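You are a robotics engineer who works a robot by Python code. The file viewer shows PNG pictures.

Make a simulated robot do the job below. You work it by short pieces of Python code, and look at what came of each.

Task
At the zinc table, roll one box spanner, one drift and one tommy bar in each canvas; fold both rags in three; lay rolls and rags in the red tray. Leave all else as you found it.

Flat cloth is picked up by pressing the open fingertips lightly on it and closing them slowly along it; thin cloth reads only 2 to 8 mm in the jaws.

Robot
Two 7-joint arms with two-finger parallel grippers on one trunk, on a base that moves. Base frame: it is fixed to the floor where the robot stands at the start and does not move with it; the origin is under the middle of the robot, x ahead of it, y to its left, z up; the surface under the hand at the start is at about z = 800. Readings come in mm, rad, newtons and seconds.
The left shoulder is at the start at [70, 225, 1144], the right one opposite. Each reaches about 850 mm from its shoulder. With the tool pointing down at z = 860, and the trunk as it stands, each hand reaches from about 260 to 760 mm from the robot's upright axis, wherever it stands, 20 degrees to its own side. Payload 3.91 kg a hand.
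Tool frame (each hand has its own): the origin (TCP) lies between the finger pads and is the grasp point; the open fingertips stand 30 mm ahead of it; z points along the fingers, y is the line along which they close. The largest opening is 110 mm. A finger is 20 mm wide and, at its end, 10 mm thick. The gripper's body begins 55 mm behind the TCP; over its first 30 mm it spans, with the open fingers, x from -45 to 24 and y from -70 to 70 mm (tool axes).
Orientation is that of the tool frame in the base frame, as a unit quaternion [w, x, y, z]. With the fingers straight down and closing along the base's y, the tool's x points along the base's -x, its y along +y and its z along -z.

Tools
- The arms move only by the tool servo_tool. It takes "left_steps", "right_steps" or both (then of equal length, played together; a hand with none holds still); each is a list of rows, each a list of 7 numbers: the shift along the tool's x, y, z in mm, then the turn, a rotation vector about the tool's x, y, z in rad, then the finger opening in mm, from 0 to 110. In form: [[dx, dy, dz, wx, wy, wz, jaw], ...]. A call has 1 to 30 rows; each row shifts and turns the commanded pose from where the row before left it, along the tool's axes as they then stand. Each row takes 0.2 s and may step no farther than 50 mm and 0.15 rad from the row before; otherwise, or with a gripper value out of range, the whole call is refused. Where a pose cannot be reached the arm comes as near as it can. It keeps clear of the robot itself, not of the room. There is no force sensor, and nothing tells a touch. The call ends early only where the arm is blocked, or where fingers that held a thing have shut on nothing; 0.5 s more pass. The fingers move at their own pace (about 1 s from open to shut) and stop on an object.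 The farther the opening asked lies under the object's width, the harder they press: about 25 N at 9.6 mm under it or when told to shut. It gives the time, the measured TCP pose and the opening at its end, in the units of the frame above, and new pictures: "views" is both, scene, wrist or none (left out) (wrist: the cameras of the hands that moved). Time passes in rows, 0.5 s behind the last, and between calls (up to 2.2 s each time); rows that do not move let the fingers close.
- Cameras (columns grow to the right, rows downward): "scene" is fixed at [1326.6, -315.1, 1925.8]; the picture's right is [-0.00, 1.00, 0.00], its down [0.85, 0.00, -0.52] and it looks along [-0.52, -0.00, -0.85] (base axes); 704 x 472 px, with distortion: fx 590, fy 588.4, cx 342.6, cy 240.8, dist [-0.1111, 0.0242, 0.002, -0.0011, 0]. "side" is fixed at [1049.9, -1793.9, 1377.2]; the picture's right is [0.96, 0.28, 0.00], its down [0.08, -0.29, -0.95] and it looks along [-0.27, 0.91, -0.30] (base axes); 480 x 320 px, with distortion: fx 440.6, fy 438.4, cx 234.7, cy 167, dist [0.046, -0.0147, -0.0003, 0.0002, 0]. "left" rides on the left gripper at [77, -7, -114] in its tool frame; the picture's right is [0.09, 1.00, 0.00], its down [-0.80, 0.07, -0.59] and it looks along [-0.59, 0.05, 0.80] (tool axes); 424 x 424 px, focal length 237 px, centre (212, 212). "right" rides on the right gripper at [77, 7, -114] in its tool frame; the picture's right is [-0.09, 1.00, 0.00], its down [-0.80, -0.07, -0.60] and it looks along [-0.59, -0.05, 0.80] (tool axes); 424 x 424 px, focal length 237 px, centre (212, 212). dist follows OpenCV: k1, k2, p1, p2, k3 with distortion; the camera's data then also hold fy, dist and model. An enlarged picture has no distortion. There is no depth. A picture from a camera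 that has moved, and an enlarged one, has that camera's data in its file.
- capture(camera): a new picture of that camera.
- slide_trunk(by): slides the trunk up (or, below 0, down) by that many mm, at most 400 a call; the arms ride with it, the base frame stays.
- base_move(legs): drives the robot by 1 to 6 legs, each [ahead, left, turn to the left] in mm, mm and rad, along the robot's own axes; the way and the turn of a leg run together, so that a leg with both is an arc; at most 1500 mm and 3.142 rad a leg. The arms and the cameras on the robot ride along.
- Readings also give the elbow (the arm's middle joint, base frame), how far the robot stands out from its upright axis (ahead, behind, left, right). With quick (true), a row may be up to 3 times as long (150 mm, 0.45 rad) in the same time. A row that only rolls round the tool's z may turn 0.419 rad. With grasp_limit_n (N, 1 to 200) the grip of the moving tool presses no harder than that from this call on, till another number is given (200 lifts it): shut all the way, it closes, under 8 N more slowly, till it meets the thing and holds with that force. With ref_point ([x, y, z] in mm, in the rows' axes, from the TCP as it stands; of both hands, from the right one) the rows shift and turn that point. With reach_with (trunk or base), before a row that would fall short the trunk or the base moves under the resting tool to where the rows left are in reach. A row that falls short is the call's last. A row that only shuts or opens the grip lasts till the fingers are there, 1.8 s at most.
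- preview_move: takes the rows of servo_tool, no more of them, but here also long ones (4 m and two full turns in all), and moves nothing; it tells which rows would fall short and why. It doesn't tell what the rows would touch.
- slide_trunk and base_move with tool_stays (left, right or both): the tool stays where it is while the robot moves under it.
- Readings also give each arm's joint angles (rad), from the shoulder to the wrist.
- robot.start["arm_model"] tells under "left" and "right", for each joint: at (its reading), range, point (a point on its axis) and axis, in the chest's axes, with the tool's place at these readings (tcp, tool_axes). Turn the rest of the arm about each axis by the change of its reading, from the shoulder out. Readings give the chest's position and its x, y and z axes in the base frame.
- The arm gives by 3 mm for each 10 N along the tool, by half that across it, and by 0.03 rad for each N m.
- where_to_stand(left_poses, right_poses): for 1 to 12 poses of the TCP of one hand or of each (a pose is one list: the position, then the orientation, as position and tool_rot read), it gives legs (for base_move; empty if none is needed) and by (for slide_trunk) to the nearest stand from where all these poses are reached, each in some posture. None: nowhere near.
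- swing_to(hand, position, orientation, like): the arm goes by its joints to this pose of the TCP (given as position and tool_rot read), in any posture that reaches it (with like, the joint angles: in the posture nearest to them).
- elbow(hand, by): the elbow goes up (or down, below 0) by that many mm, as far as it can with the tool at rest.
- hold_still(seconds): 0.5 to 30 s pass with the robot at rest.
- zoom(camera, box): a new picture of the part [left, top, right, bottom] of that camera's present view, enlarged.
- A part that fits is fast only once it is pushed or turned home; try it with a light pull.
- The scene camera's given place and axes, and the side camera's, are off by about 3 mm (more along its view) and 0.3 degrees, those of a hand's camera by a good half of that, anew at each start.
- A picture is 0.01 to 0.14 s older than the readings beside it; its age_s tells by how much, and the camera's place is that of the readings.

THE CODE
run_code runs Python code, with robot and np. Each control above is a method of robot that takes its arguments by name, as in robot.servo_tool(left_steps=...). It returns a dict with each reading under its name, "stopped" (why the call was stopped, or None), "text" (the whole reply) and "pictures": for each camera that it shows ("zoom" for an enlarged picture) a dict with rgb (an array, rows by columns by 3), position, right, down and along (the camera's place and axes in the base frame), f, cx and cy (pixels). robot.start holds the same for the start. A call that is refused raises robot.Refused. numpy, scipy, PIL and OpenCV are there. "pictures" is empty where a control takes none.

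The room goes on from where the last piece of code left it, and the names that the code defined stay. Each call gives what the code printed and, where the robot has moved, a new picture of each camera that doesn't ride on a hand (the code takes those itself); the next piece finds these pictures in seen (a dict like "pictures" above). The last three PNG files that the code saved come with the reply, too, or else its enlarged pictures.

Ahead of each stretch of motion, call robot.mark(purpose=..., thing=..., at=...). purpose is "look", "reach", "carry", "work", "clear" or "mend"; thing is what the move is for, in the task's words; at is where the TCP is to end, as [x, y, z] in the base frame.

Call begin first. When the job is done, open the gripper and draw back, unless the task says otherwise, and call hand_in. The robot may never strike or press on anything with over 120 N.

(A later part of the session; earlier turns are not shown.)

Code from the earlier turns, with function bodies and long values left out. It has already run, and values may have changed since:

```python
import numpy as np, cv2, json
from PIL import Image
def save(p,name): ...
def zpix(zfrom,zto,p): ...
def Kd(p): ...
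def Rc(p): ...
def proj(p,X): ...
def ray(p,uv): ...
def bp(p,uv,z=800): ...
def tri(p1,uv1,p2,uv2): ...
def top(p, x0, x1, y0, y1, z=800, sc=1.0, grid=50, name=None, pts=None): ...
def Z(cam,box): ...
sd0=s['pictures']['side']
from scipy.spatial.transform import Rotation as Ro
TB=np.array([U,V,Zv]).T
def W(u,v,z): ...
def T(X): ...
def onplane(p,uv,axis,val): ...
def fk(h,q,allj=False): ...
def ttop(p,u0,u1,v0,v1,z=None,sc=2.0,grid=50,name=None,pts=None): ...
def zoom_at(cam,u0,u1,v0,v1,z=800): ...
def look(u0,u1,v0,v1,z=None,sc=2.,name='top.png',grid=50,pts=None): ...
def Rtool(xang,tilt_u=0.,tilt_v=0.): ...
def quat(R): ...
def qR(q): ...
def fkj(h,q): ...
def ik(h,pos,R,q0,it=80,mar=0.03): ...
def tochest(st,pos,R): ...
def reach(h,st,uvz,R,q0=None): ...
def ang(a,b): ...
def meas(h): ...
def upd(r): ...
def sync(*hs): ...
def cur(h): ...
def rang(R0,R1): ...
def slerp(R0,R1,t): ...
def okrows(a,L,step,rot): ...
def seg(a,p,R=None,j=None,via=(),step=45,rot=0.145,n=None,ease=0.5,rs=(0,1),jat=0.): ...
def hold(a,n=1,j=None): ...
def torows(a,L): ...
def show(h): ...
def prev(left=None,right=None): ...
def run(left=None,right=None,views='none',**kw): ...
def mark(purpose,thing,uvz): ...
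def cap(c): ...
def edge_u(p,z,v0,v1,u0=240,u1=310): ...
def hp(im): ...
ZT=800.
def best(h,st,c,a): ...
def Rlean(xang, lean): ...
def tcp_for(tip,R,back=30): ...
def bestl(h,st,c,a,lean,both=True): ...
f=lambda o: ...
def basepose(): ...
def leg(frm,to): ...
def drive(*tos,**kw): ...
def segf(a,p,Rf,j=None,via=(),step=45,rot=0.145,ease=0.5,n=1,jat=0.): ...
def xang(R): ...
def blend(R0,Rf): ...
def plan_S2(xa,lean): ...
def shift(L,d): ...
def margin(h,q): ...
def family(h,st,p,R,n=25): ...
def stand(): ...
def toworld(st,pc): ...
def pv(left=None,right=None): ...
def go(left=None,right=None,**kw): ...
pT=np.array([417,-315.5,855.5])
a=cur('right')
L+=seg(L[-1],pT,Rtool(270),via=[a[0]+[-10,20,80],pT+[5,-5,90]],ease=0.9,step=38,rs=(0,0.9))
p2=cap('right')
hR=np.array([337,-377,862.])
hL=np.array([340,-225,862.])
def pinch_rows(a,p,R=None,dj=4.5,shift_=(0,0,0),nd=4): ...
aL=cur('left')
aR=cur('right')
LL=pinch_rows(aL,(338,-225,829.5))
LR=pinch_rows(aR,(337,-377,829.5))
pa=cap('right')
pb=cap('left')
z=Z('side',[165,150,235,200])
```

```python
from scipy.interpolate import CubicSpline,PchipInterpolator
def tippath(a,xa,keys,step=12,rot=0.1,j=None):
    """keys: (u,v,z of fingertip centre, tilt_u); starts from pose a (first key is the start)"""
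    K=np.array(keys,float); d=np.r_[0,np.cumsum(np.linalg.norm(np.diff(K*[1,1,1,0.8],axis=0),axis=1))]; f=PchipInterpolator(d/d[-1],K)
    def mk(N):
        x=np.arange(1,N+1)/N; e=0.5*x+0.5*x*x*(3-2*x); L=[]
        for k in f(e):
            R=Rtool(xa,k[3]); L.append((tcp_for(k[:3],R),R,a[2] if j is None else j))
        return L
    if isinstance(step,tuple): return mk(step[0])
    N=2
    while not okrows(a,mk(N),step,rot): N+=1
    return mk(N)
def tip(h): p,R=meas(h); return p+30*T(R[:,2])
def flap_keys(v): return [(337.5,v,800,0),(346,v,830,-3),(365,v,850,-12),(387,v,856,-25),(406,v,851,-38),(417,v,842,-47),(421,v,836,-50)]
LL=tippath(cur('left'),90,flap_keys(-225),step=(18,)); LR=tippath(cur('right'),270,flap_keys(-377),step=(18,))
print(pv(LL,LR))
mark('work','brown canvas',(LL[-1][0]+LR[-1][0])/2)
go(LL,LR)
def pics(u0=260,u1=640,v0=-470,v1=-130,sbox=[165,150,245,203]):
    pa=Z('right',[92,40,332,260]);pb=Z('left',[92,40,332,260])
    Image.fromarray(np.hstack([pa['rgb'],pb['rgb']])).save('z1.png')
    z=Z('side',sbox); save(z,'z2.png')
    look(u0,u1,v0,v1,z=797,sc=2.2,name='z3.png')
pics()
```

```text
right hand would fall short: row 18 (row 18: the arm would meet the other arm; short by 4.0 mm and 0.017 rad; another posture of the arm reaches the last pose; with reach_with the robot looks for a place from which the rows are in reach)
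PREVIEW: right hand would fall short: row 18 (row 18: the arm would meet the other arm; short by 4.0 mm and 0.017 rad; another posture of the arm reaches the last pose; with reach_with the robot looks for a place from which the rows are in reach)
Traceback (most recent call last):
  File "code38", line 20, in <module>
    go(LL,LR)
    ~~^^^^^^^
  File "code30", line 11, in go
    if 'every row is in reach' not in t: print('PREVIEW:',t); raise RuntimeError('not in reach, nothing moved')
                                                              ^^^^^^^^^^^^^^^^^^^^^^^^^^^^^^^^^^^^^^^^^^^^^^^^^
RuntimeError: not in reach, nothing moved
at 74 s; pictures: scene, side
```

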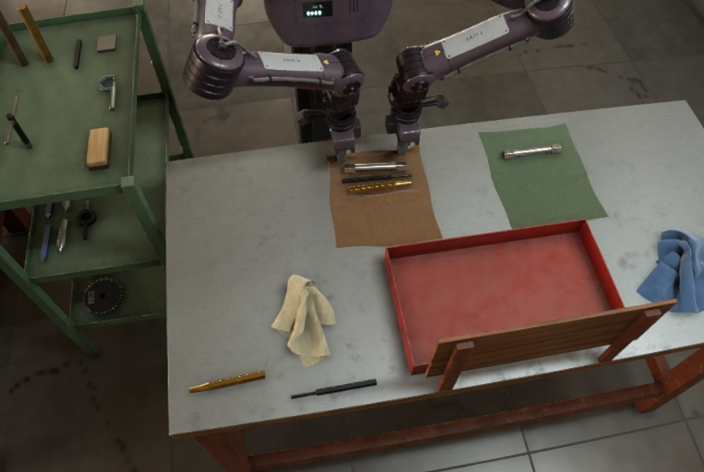

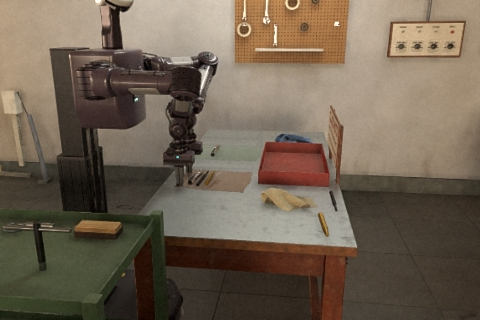

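```python
def Rtl(xa,tu,lean): return Rtool(xa,tu)@Ro.from_rotvec([0,np.radians(lean),0]).as_matrix()
def tippath(a,xa,keys,step=12,rot=0.1,j=None):
    K=np.array(keys,float); d=np.r_[0,np.cumsum(np.linalg.norm(np.diff(K[:,:4]*[1,1,1,0.8],axis=0),axis=1))]; f=PchipInterpolator(d/d[-1],K)
    def mk(N):
        x=np.arange(1,N+1)/N; e=0.5*x+0.5*x*x*(3-2*x); L=[]
        for k in f(e):
            R=Rtl(k[5] if len(k)>5 else xa,k[3],k[4] if len(k)>4 else 0); L.append((tcp_for(k[:3],R),R,a[2] if j is None else j))
        return L
    if isinstance(step,tuple): return mk(step[0])
    N=2
    while not okrows(a,mk(N),step,rot): N+=1
    return mk(N)
def flap_keys(v): return [(337.5,v,800,0,0),(346,v,830,-3,0),(365,v,850,-12,-2),(387,v,856,-25,-4),(406,v,851,-38,-6),(417,v,842,-47,-8),(421,v,836,-50,-8)]
LL=tippath(cur('left'),90,flap_keys(-225),step=(18,)); LR=tippath(cur('right'),270,flap_keys(-377),step=(18,))
mark('work','brown canvas',(LL[-1][0]+LR[-1][0])/2)
go(LL,LR)
def pics(u0=260,u1=640,v0=-470,v1=-130,sbox=[165,150,245,203]):
    pa=Z('right',[92,40,332,260]);pb=Z('left',[92,40,332,260])
    Image.fromarray(np.hstack([pa['rgb'],pb['rgb']])).save('z1.png')
    z=Z('side',sbox); save(z,'z2.png')
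    look(u0,u1,v0,v1,z=797,sc=2.2,name='z3.png')
pics()
```

```text
left uvz [ 443.1 -221.1  856.2] err [-0.6 -0.2  1.1] rerr 0.007 w 2.0 q [ 1.66  0.24 -2.41  1.27 -1.27  1.11  0.84]
right uvz [ 443.5 -381.8  855.2] err [-0.2 -0.7  0.1] rerr 0.005 w 1.8 q [ 1.58 -0.04 -2.29  1.09 -1.21  1.17  1.07]
at 79 s; pictures: scene, side, z1.png, z2.png, z3.png
```

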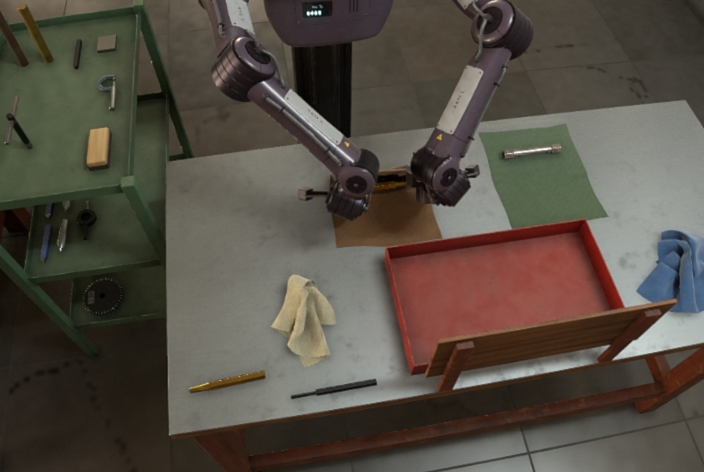

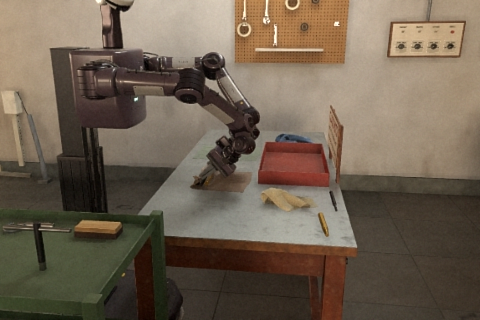

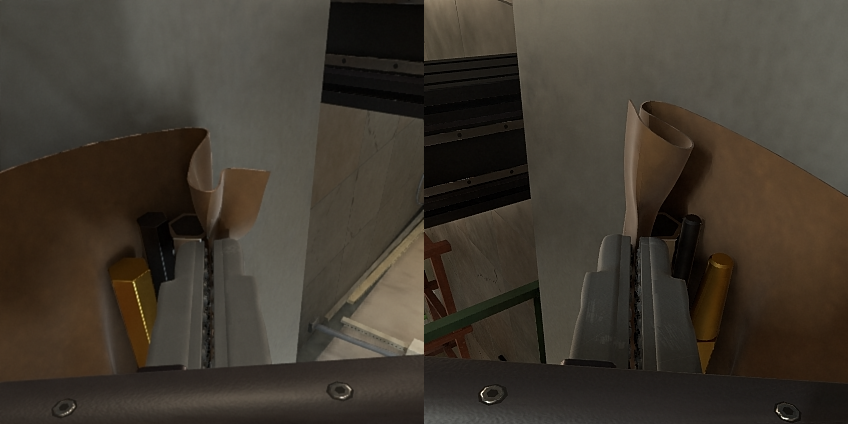

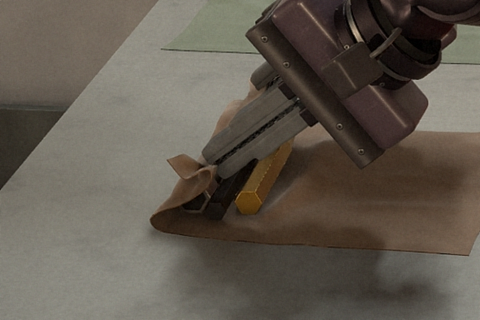

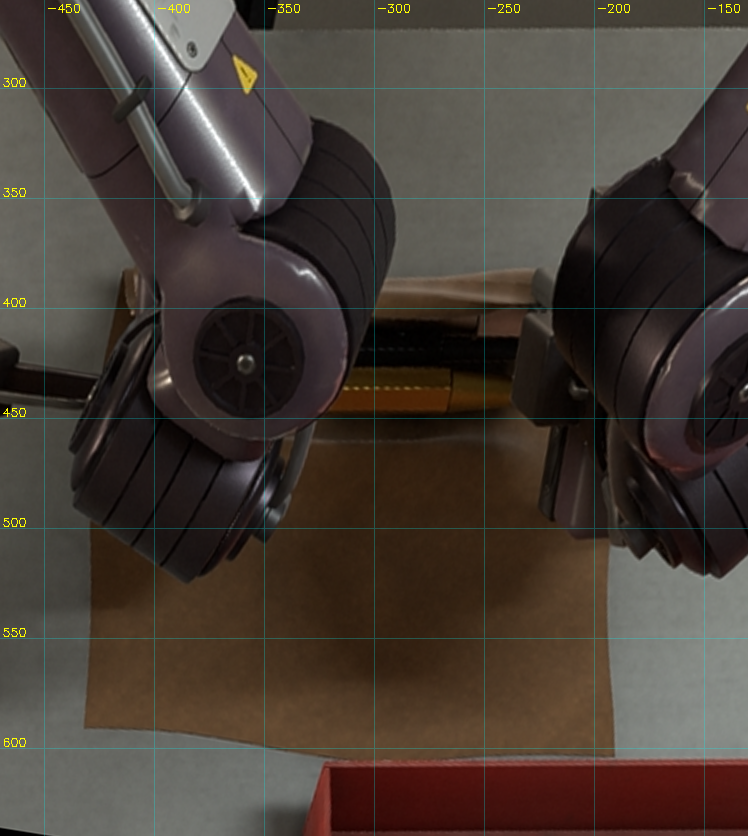

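```python
def section(p,v,u0,u1,z0,z1,sc=6,name=None,grid=20):
    us=np.arange(u0,u1,1/sc); zs=np.arange(z1,z0,-1/sc); Uu,Zz=np.meshgrid(us,zs)
    X=np.c_[Uu.ravel(),np.full(Uu.size,v),Zz.ravel()]@TB.T
    uv=proj(p,X).astype(np.float32)
    im=np.ascontiguousarray(cv2.remap(p['rgb'],uv[:,0].reshape(Uu.shape),uv[:,1].reshape(Uu.shape),cv2.INTER_CUBIC)); 
    im=(255*(im/255.)**0.7).astype(np.uint8); ov=im.copy()
    for u in range(int(np.ceil(u0/grid)*grid),int(u1),grid):
        cv2.line(ov,(int((u-u0)*sc),0),(int((u-u0)*sc),im.shape[0]),(0,255,255),1)
    for z in range(int(np.ceil(z0/grid)*grid),int(z1),grid):
        cv2.line(ov,(0,int((z1-z)*sc)),(im.shape[1],int((z1-z)*sc)),(0,255,255),1)
    im=cv2.addWeighted(ov,0.25,im,0.75,0)
    for u in range(int(np.ceil(u0/grid)*grid),int(u1),grid): cv2.putText(im,str(u),(int((u-u0)*sc)+2,12),0,0.4,(255,255,0),1)
    for z in range(int(np.ceil(z0/grid)*grid),int(z1),grid): cv2.putText(im,str(z),(2,int((z1-z)*sc)-2),0,0.4,(255,255,0),1)
    if name: Image.fromarray(im).save(name)
    return im
def sidesec(v,u0,u1,z0=770,z1=880,sc=5,name='z2.png'):
    c=proj(sd0,[W(u,v,z) for u in (u0,u1) for z in (z0,z1)])
    p=Z('side',[c[:,0].min(),c[:,1].min(),c[:,0].max()+1,c[:,1].max()+1]); return section(p,v,u0,u1,z0,z1,sc,name)
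sidesec(-382,330,510,name='z1.png')
pa=Z('right',[130,80,290,240]);pb=Z('left',[130,80,290,240])
section(pa,-378,340,500,780,870,name='z2.png');section(pb,-227,340,500,780,870,name='z3.png');
```

```text
at 79 s; pictures: z1.png, z2.png, z3.png
```

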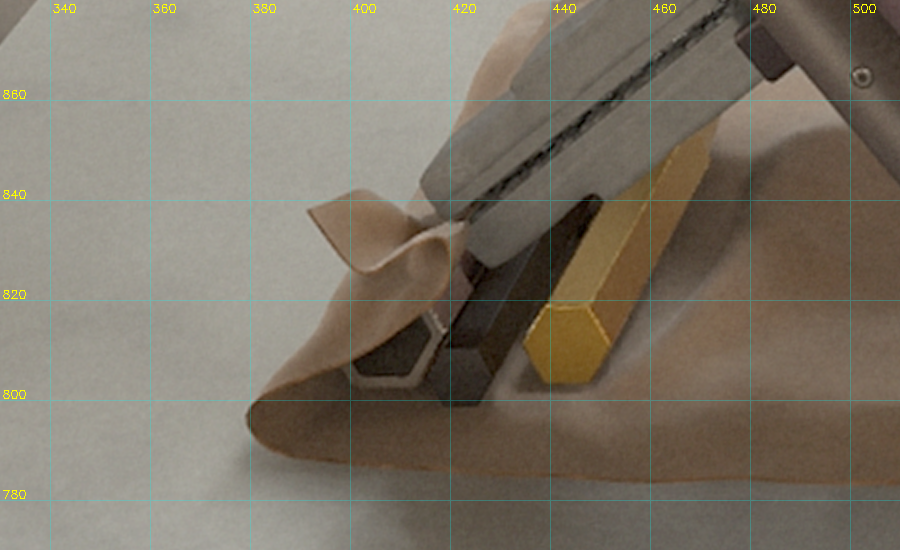

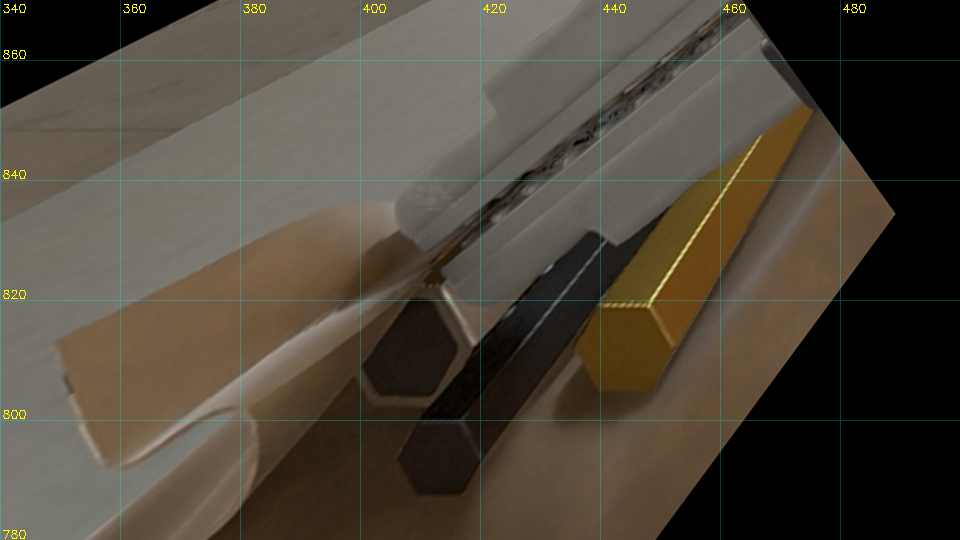

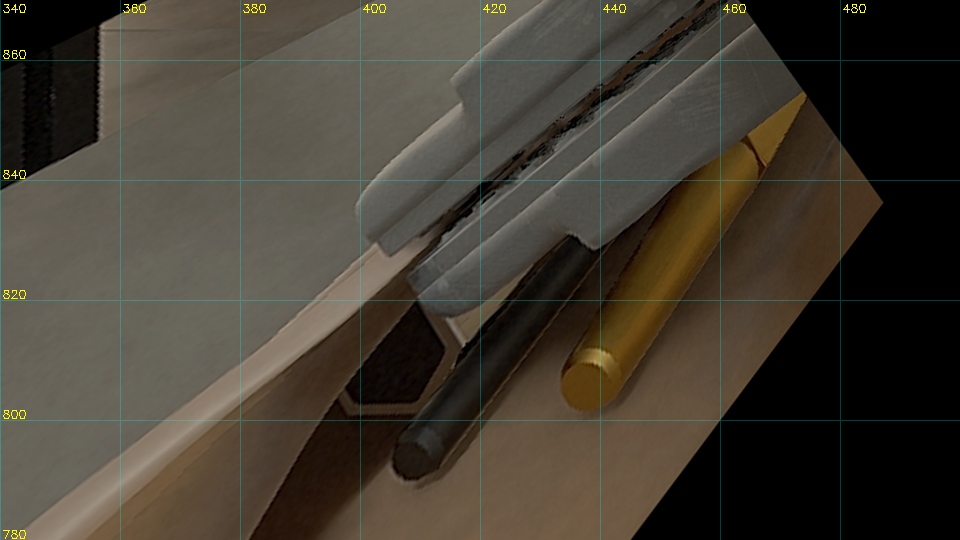

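```python
def two(keysf,vL,vR,n,j=None):
    return tippath(cur('left'),90,keysf(vL),step=(n,),j=j),tippath(cur('right'),270,keysf(vR),step=(n,),j=j)
LL,LR=two(lambda v:[(421,v,836,-50,-8),(435,v,835,-50,-8)],-225,-377,3)
go(LL,LR)
sidesec(-382,330,510,name='z1.png')
LL,LR=two(lambda v:[(435,v,835,-50,-8),(436,v,838,-50,-8)],-225,-377,3,j=14)
mark('clear','brown canvas',(500,-301,880))
go(LL,LR)
sidesec(-382,330,510,name='z2.png')
LL,LR=two(lambda v:[(436,v,838,-50,-8),(456,v,838,-46,-8),(478,v,845,-36,-6),(500,v,858,-24,-4)],-225,-377,8,j=14)
go(LL,LR)
sidesec(-382,330,510,name='z3.png');
```

```text
left uvz [ 458.  -221.1  855.5] err [ 0.3 -0.2  1.4] rerr 0.007 w 2.0 q [ 1.66  0.17 -2.47  1.19 -1.27  1.18  0.79]
right uvz [ 457.6 -381.6  854. ] err [-0.1 -0.4 -0.1] rerr 0.005 w 1.8 q [ 1.58 -0.1  -2.37  1.01 -1.2   1.26  1.03]
left uvz [ 459.  -220.9  858.5] err [ 0.2 -0.1  1.4] rerr 0.006 w 13.9 q [ 1.67  0.17 -2.48  1.19 -1.28  1.19  0.79]
right uvz [ 458.5 -381.3  856.8] err [-0.3 -0.2 -0.3] rerr 0.005 w 13.8 q [ 1.59 -0.1  -2.38  1.01 -1.2   1.27  1.03]
left uvz [ 512.2 -223.3  887. ] err [ 0.  -0.4  1.7] rerr 0.008 w 13.9 q [ 1.82  0.39 -2.24  1.47 -1.17  0.67  1.02]
right uvz [ 511.6 -379.1  885.9] err [-0.6  0.   0.6] rerr 0.003 w 13.8 q [ 1.74  0.06 -2.14  1.26 -1.16  0.73  1.21]
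at 84 s; pictures: scene, side, z1.png, z2.png, z3.png
```

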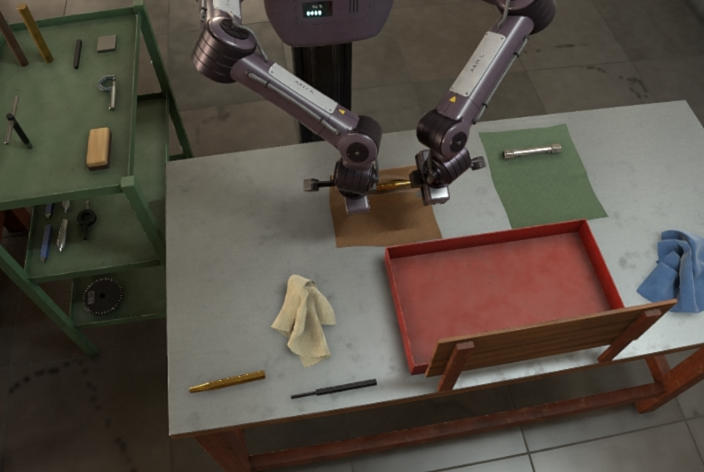

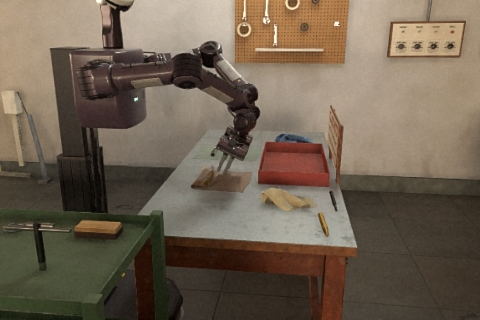

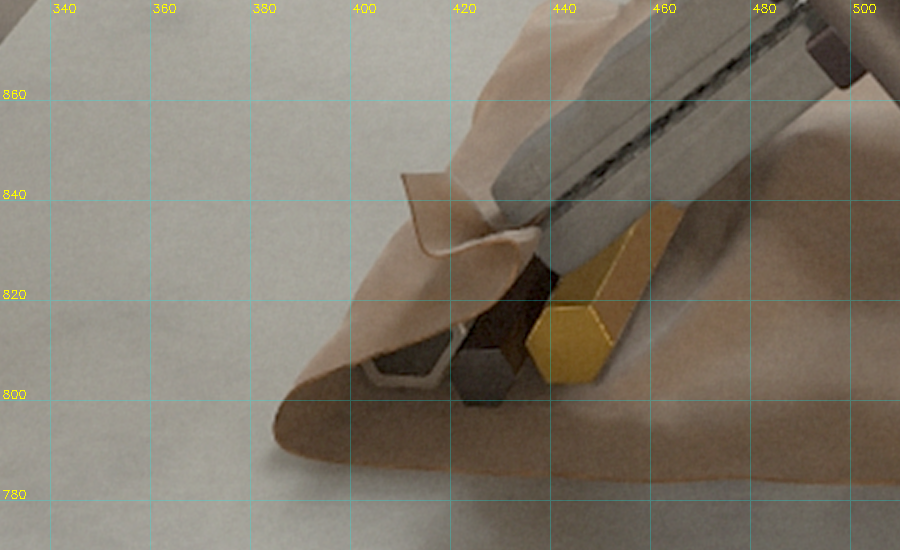

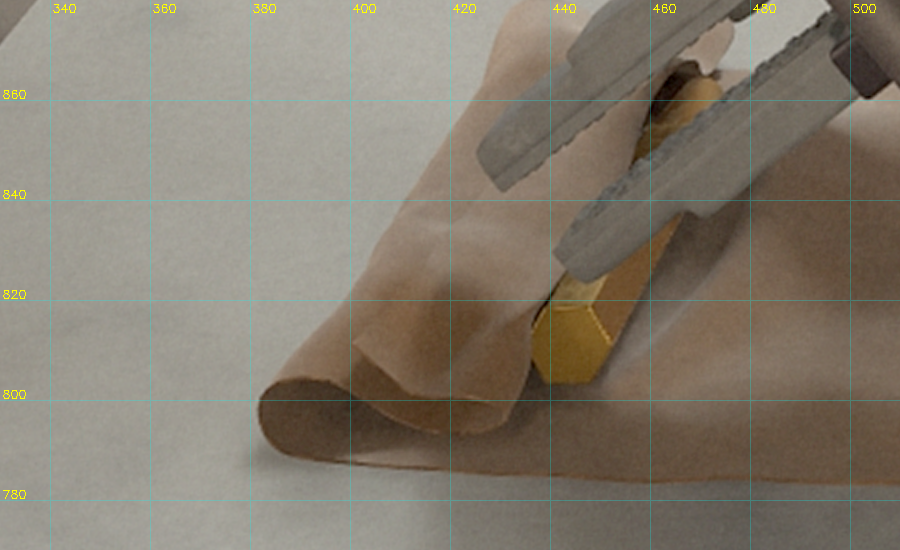

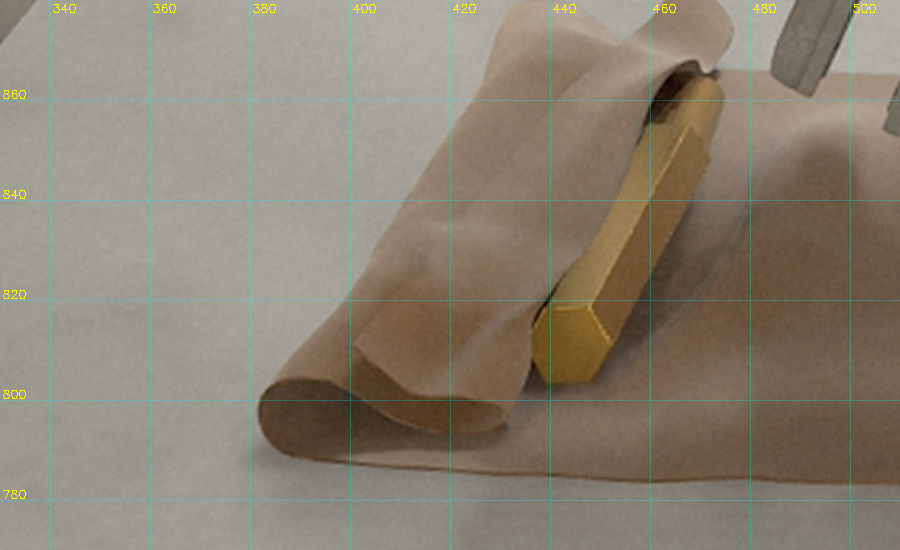

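```python
pa=cap('right');pb=cap('left')
a_=ttop(pa,350,500,-460,-150,z=822,sc=3.5);b_=ttop(pb,350,500,-460,-150,z=822,sc=3.5)
g=lambda im:(255*(im/255.)**0.65).astype(np.uint8)
Image.fromarray(g(np.vstack([a_,b_]))).save('z1.png')
p=zoom_at('scene',350,500,-460,-150); Image.fromarray(g(ttop(p,350,500,-460,-150,z=817,sc=3.5))).save('z2.png')
Image.fromarray(g(np.hstack([pa['rgb'],pb['rgb']]))).save('z3.png')
```

```text
at 84 s; pictures: z1.png, z2.png, z3.png
```

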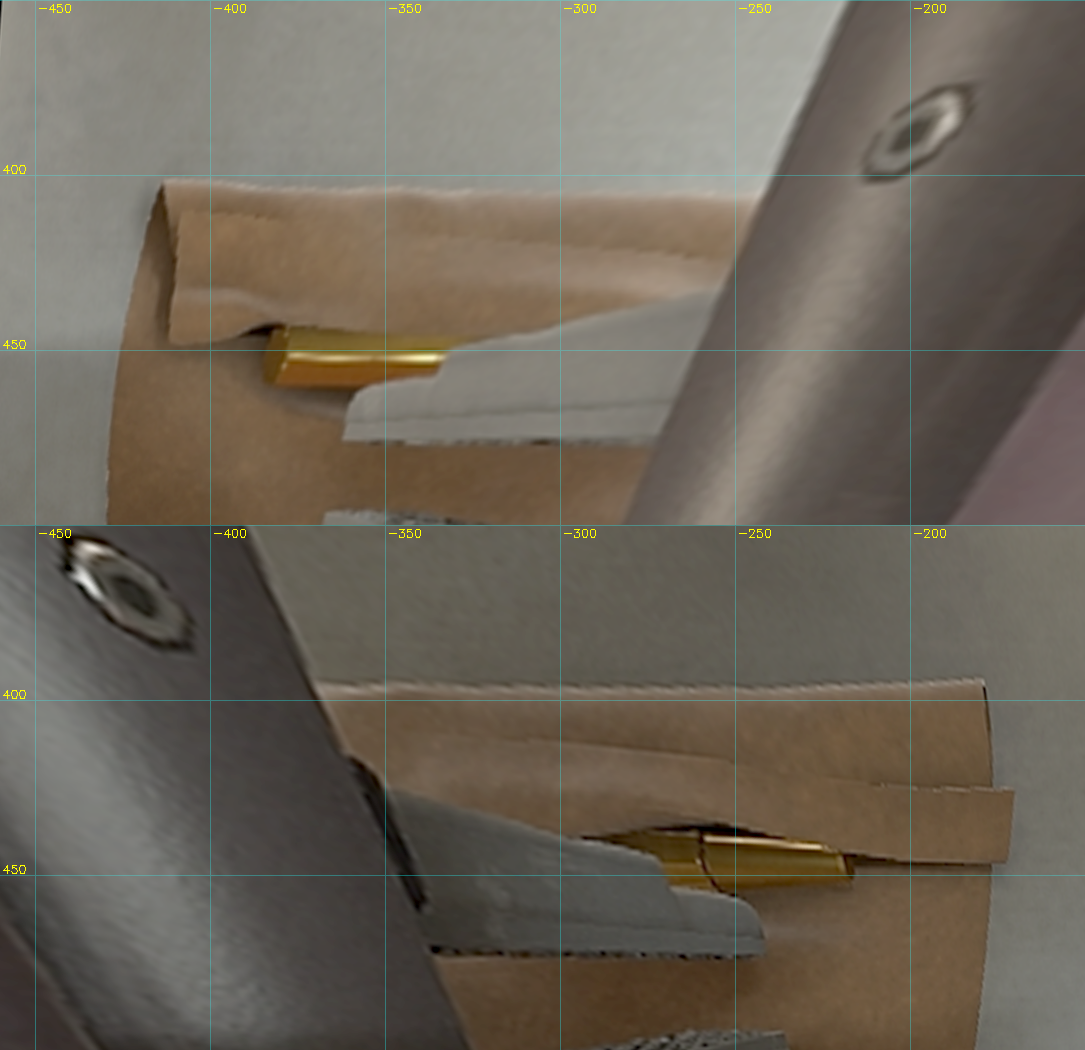

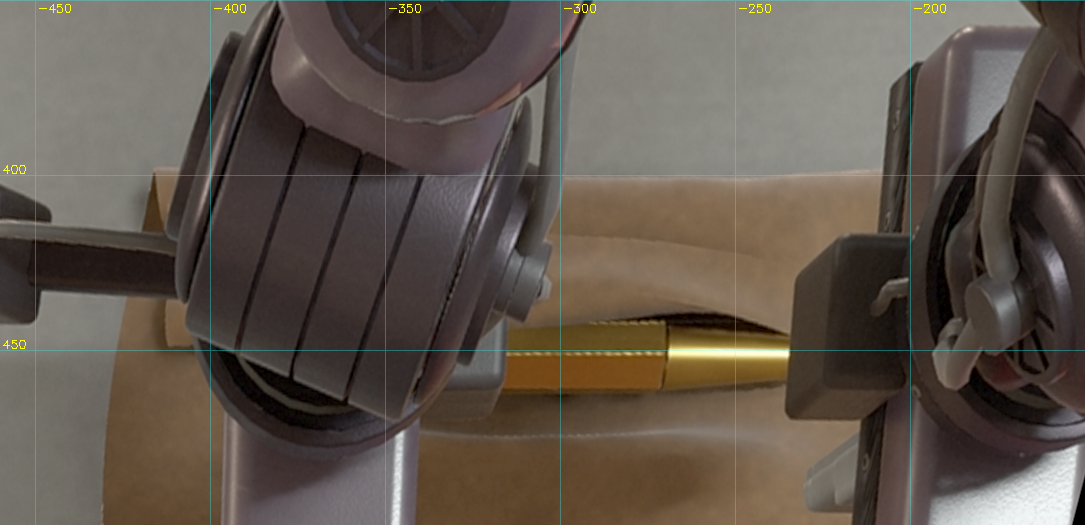

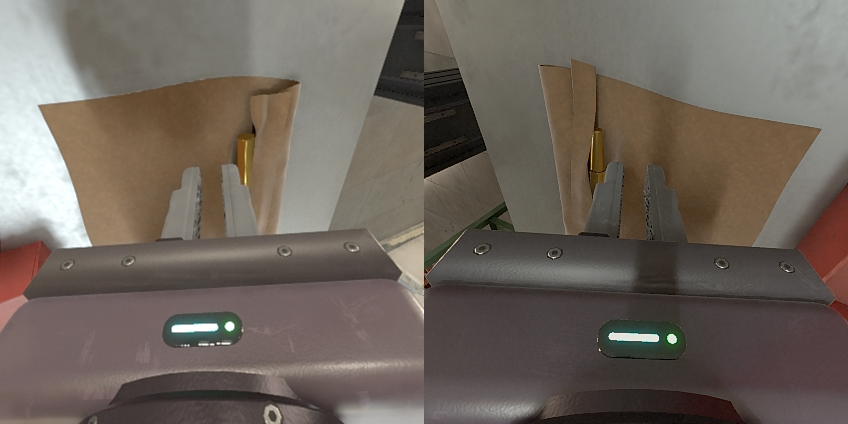

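```python
def lowest_off(R,jw=0):
    # offset from fingertip centre to lowest tip corner (rounded corners: 1.5 mm less)
    c=[T(R@np.array([sx*9,sy*(jw/2+8.5),0])) for sx in (-1,1) for sy in (-1,1)]
    return min(c,key=lambda x:x[2])
def brush_keys(h,v):
    xa=90 if h=='left' else 270; o=lowest_off(Rtl(xa,-35,-12)); t=tip(h)
    K=[(t[0],t[1],t[2],-24,-4),(450,v,858,-32,-10)]
    for u,z in [(414,841),(411,829.5),(419,826.5),(427,821),(434,820),(440,821),(450,820.5),(458,814),(468,809),(484,814)]:
        K.append((u-o[0],v,z-o[2],-35,-12))
    return K
sync()
KL=brush_keys('left',-249); KR=brush_keys('right',-357)
LL=tippath(cur('left'),90,KL[:4],step=(7,),j=0); LR=tippath(cur('right'),270,KR[:4],step=(7,),j=0)
LL2=tippath(LL[-1],90,KL[3:],step=(14,),j=0); LR2=tippath(LR[-1],270,KR[3:],step=(14,),j=0)
print(pv(LL+LL2,LR+LR2))
mark('work','brown canvas',(500,-301,840))
go(LL,LR)
sidesec(-382,330,510,name='z1.png')
pa=Z('right',[130,80,290,240]);pb=Z('left',[130,80,290,240])
Image.fromarray(g(np.hstack([pa['rgb'],pb['rgb']]))).save('z2.png')
```

```text
every row is in reach
left uvz [ 422.1 -242.9  859.4] err [ 0.1 -0.1 -0.5] rerr 0.010 w 0.0 q [ 1.69  0.52 -2.18  1.66 -1.1   0.7   1.14]
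right uvz [ 422.4 -363.1  859.2] err [ 0.4  0.2 -0.7] rerr 0.004 w 0.0 q [ 1.58  0.23 -2.02  1.5  -1.08  0.68  1.36]
at 86 s; pictures: scene, side, z1.png, z2.png
```

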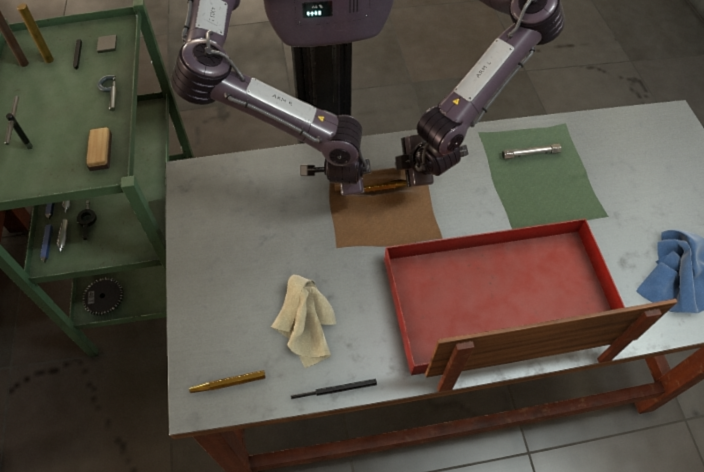

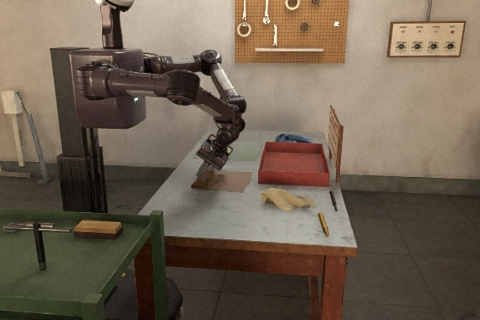

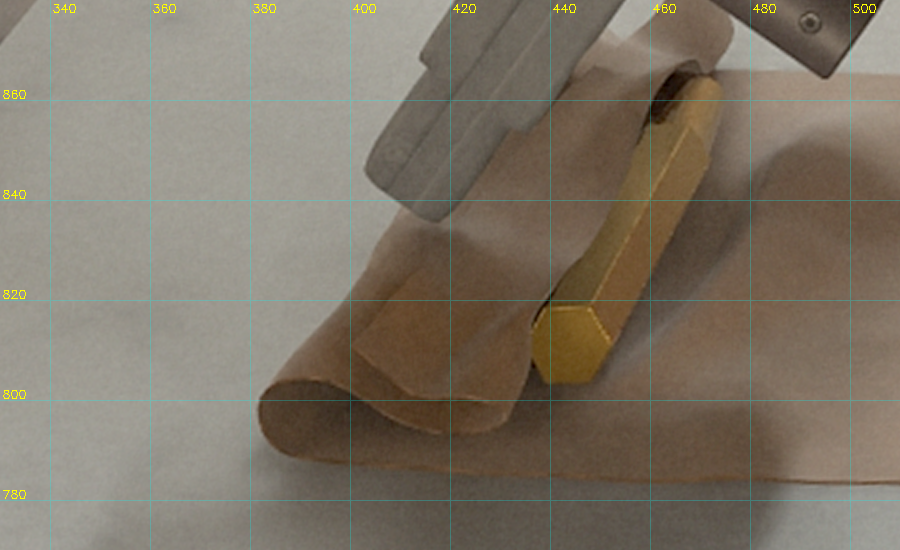

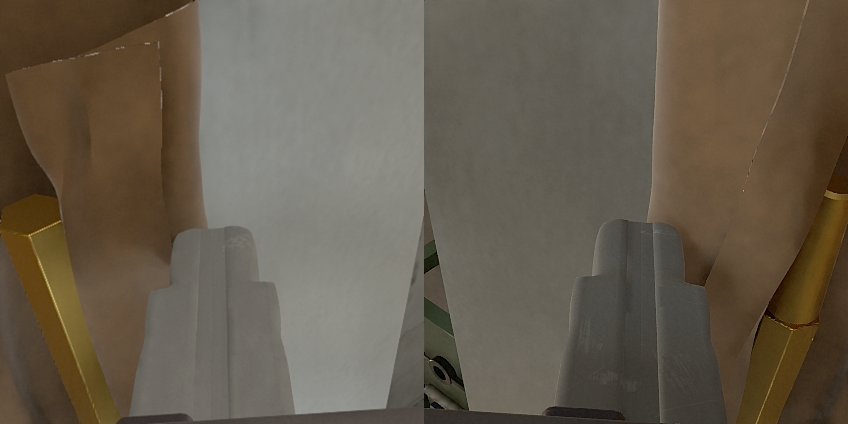

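```python
go(LL2,LR2)
sidesec(-382,330,510,name='z1.png')
pa=cap('right');pb=cap('left')
Image.fromarray(g(np.hstack([pa['rgb'],pb['rgb']]))).save('z2.png')
p=zoom_at('scene',350,500,-460,-150); Image.fromarray(g(ttop(p,350,500,-460,-150,z=817,sc=3.5))).save('z3.png')
```

```text
left uvz [ 494.6 -243.   843.9] err [-0.4 -0.2 -0.5] rerr 0.007 w 0.0 q [ 1.65  0.31 -2.27  1.27 -1.14  0.88  0.96]
right uvz [ 495.9 -363.1  844. ] err [ 1.   0.1 -0.4] rerr 0.004 w 0.0 q [ 1.58  0.03 -2.17  1.09 -1.11  0.9   1.16]
at 90 s; pictures: scene, side, z1.png, z2.png, z3.png
```

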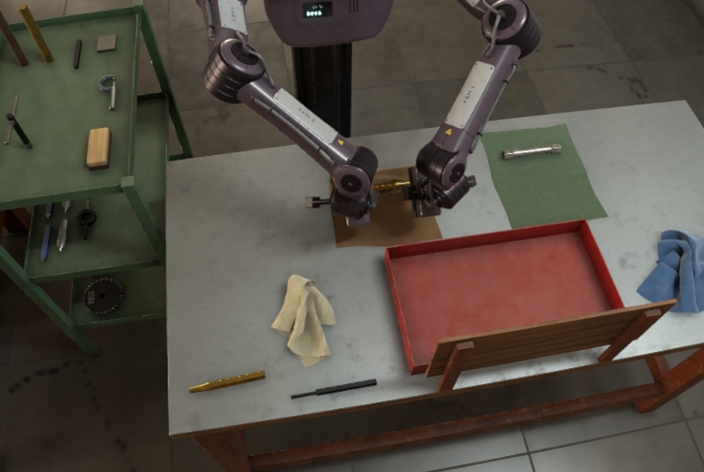

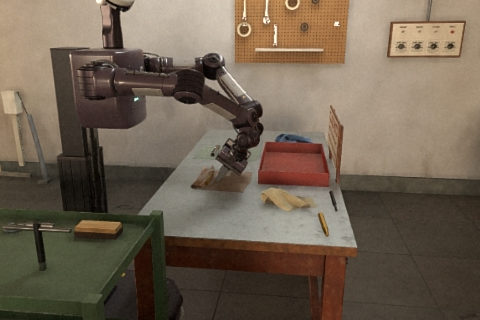

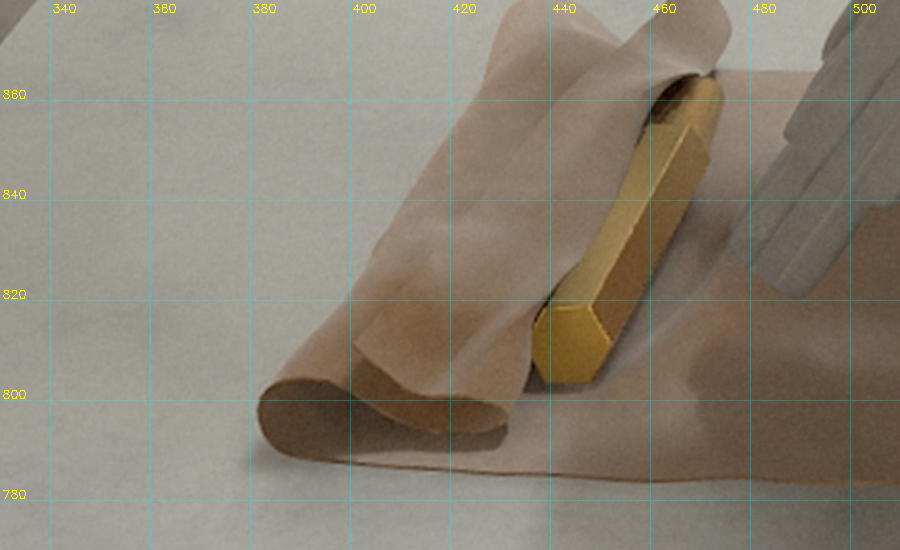

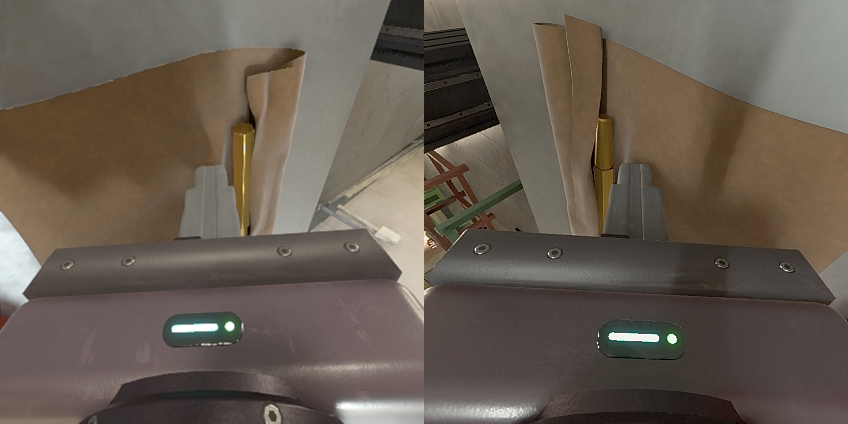

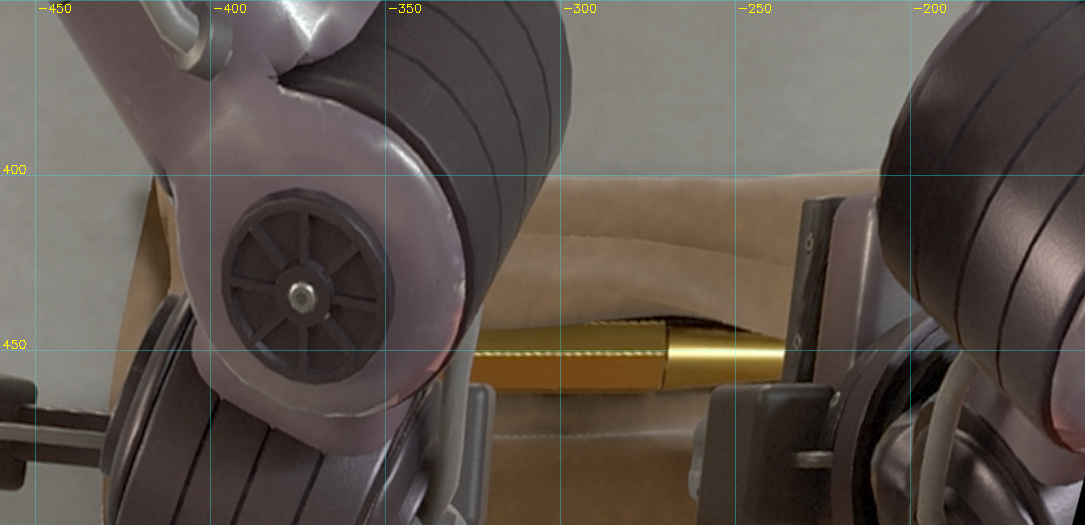

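```python
def brush2(h,v):
    xa=90 if h=='left' else 270; o=lowest_off(Rtl(xa,-35,-12)); t=tip(h)
    K=[(t[0],t[1],t[2],-35,-12)]
    for u,z in [(462,838),(428,842),(416,834),(417,824.5),(424,817.5),(431,813.5),(435.5,814.5),(439,817),(449,816.5),(457,809),(466,804),(480,803.5),(490,812)]:
        K.append((u-o[0],v,z-o[2],-35,-12))
    return K
sync()
KL=brush2('left',-256); KR=brush2('right',-350)
LL=tippath(cur('left'),90,KL[:5],step=(8,),j=0); LR=tippath(cur('right'),270,KR[:5],step=(8,),j=0)
LL2=tippath(LL[-1],90,KL[4:10],step=(10,),j=0); LR2=tippath(LR[-1],270,KR[4:10],step=(10,),j=0)
LL3=tippath(LL2[-1],90,KL[9:],step=(8,),j=0); LR3=tippath(LR2[-1],270,KR[9:],step=(8,),j=0)
print(pv(LL+LL2+LL3,LR+LR2+LR3))
mark('mend','brown canvas',(470,-301,840))
go(LL+LL2,LR+LR2)
sidesec(-382,330,510,name='z1.png')
pa=Z('right',[130,80,290,240]);pb=Z('left',[130,80,290,240])
Image.fromarray(g(np.hstack([pa['rgb'],pb['rgb']]))).save('z2.png')
```

```text
every row is in reach
left uvz [ 459.2 -249.2  847.1] err [-0.7  0.5  0.2] rerr 0.004 w 0.0 q [ 1.65  0.42 -2.19  1.46 -1.12  0.76  1.06]
right uvz [ 459.5 -355.4  848.3] err [-0.4  0.9  1.4] rerr 0.004 w 0.0 q [ 1.57  0.12 -2.08  1.28 -1.09  0.78  1.26]
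at 95 s; pictures: scene, side, z1.png, z2.png
```

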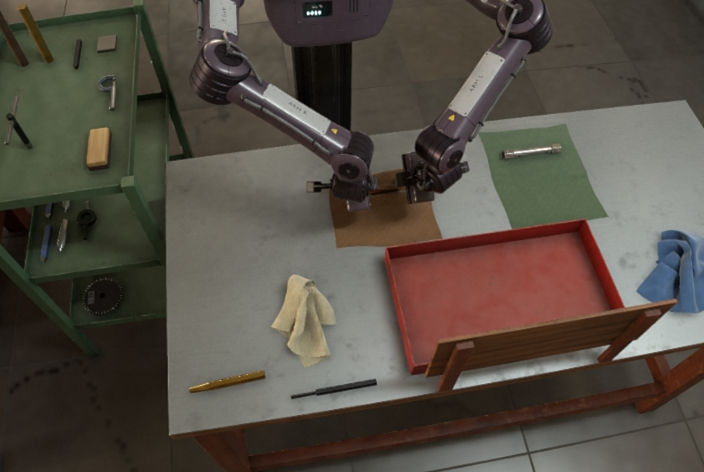

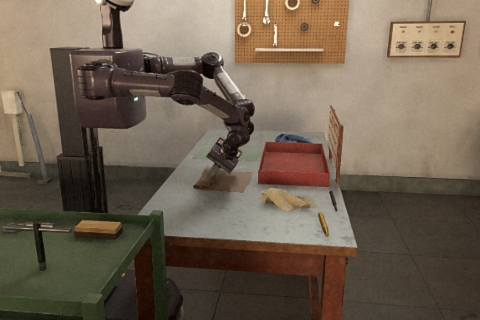

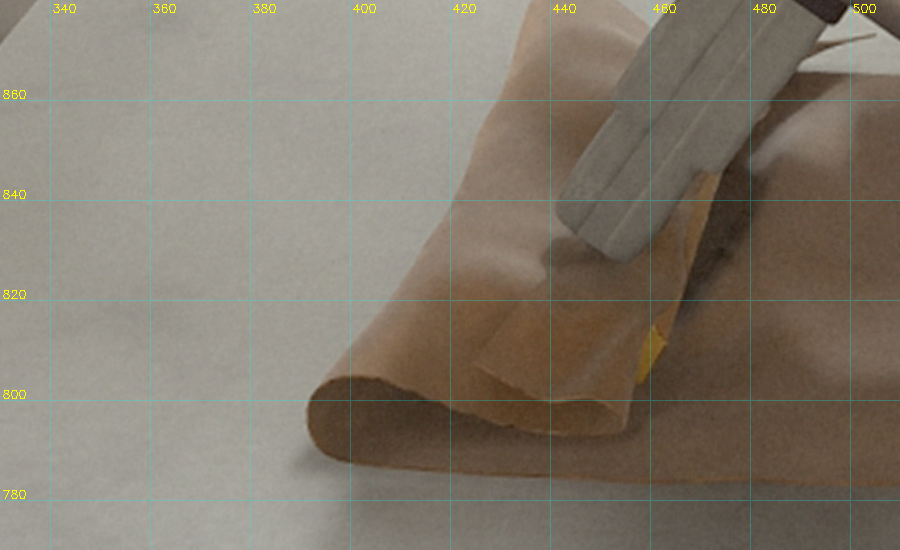

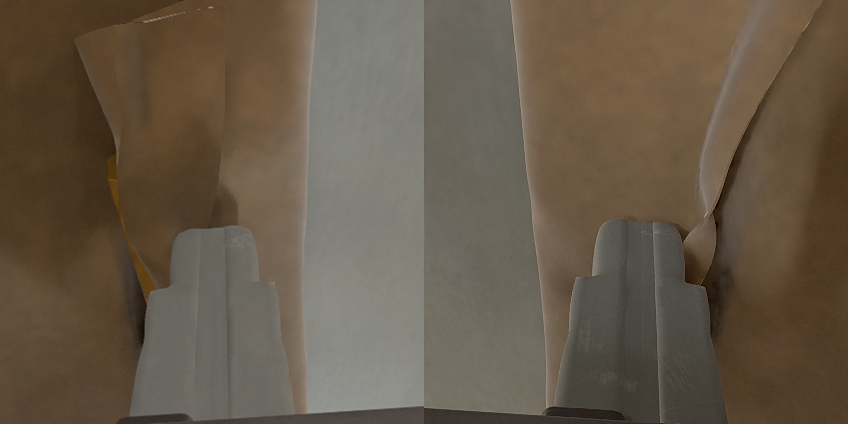

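```python
pa=cap('right');pb=cap('left')
a_=ttop(pa,370,520,-460,-150,z=818,sc=3.5);b_=ttop(pb,370,520,-460,-150,z=818,sc=3.5)
Image.fromarray(g(np.vstack([a_,b_]))).save('z1.png')
p=zoom_at('scene',370,520,-460,-150); Image.fromarray(g(ttop(p,370,520,-460,-150,z=813,sc=3.5))).save('z2.png')
```

```text
at 95 s; pictures: z1.png, z2.png
```

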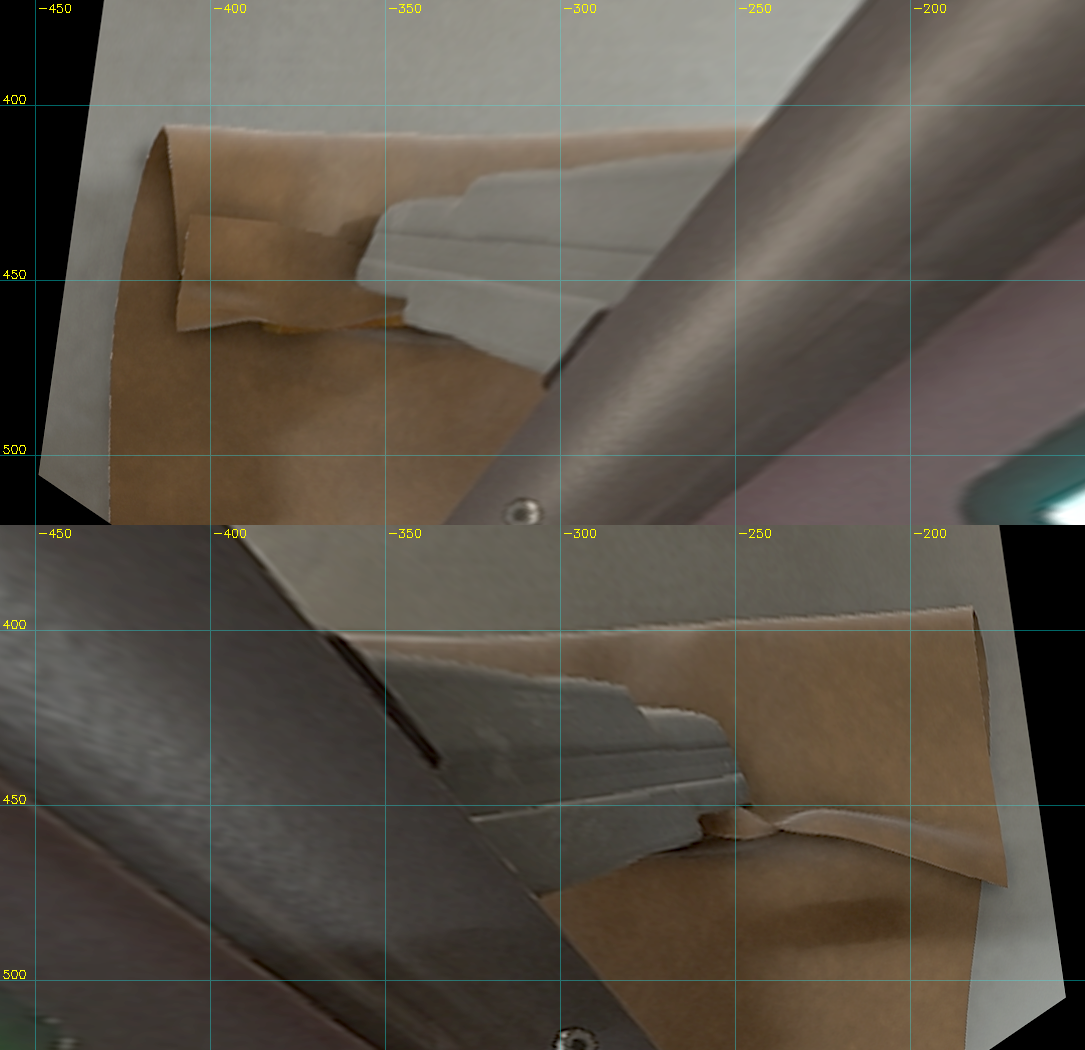

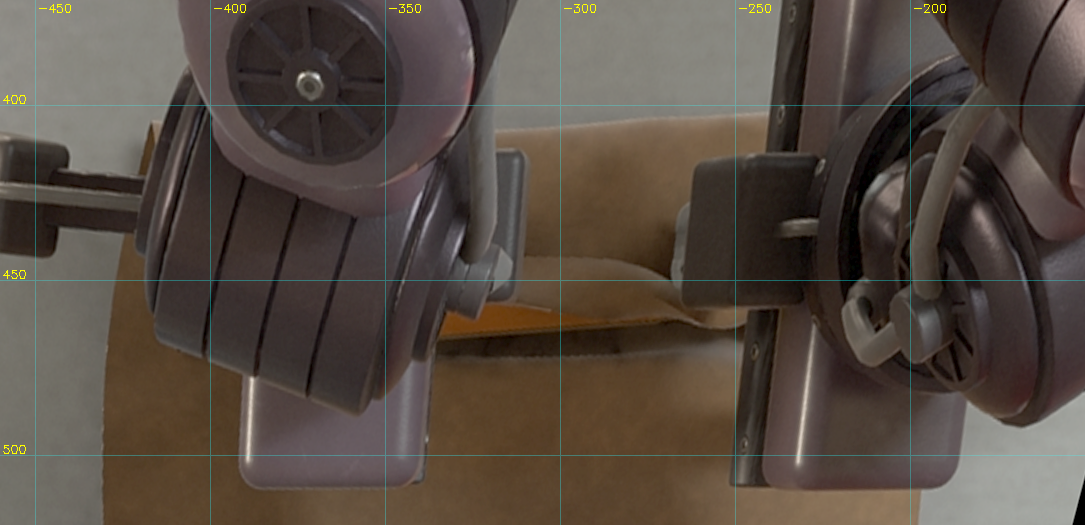

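```python
def brush3(h,v,du):
    xa=90 if h=='left' else 270; o=lowest_off(Rtl(xa,-35,-12))
    return [(u-o[0],v,z-o[2],-35,-12) for u,z in [(449,816.5),(458+du,817),(465+du,812.5),(471+du,806),(478+du,804.5),(490,812),(500,825)]]
LL=tippath(cur('left'),90,brush3('left',-256,-4),step=(11,)); LR=tippath(cur('right'),270,brush3('right',-350,0),step=(11,))
go(LL,LR)
sidesec(-382,350,530,name='z3.png')
pa=cap('right');pb=cap('left')
a_=ttop(pa,370,520,-460,-150,z=815,sc=3.5);b_=ttop(pb,370,520,-460,-150,z=815,sc=3.5)
Image.fromarray(g(np.vstack([a_,b_]))).save('z1.png')
p=zoom_at('scene',370,640,-460,-150); Image.fromarray(g(ttop(p,370,640,-460,-150,z=800,sc=3))).save('z2.png')
```

```text
left uvz [ 510.4 -249.6  855.9] err [-0.5  0.2  0.5] rerr 0.004 w 0.0 q [ 1.68  0.27 -2.29  1.22 -1.14  0.94  0.96]
right uvz [ 510.5 -355.8  855.3] err [-0.4  0.4 -0.1] rerr 0.004 w 0.0 q [ 1.6  -0.03 -2.2   1.01 -1.12  0.97  1.13]
at 98 s; pictures: scene, side, z3.png, z1.png, z2.png
```

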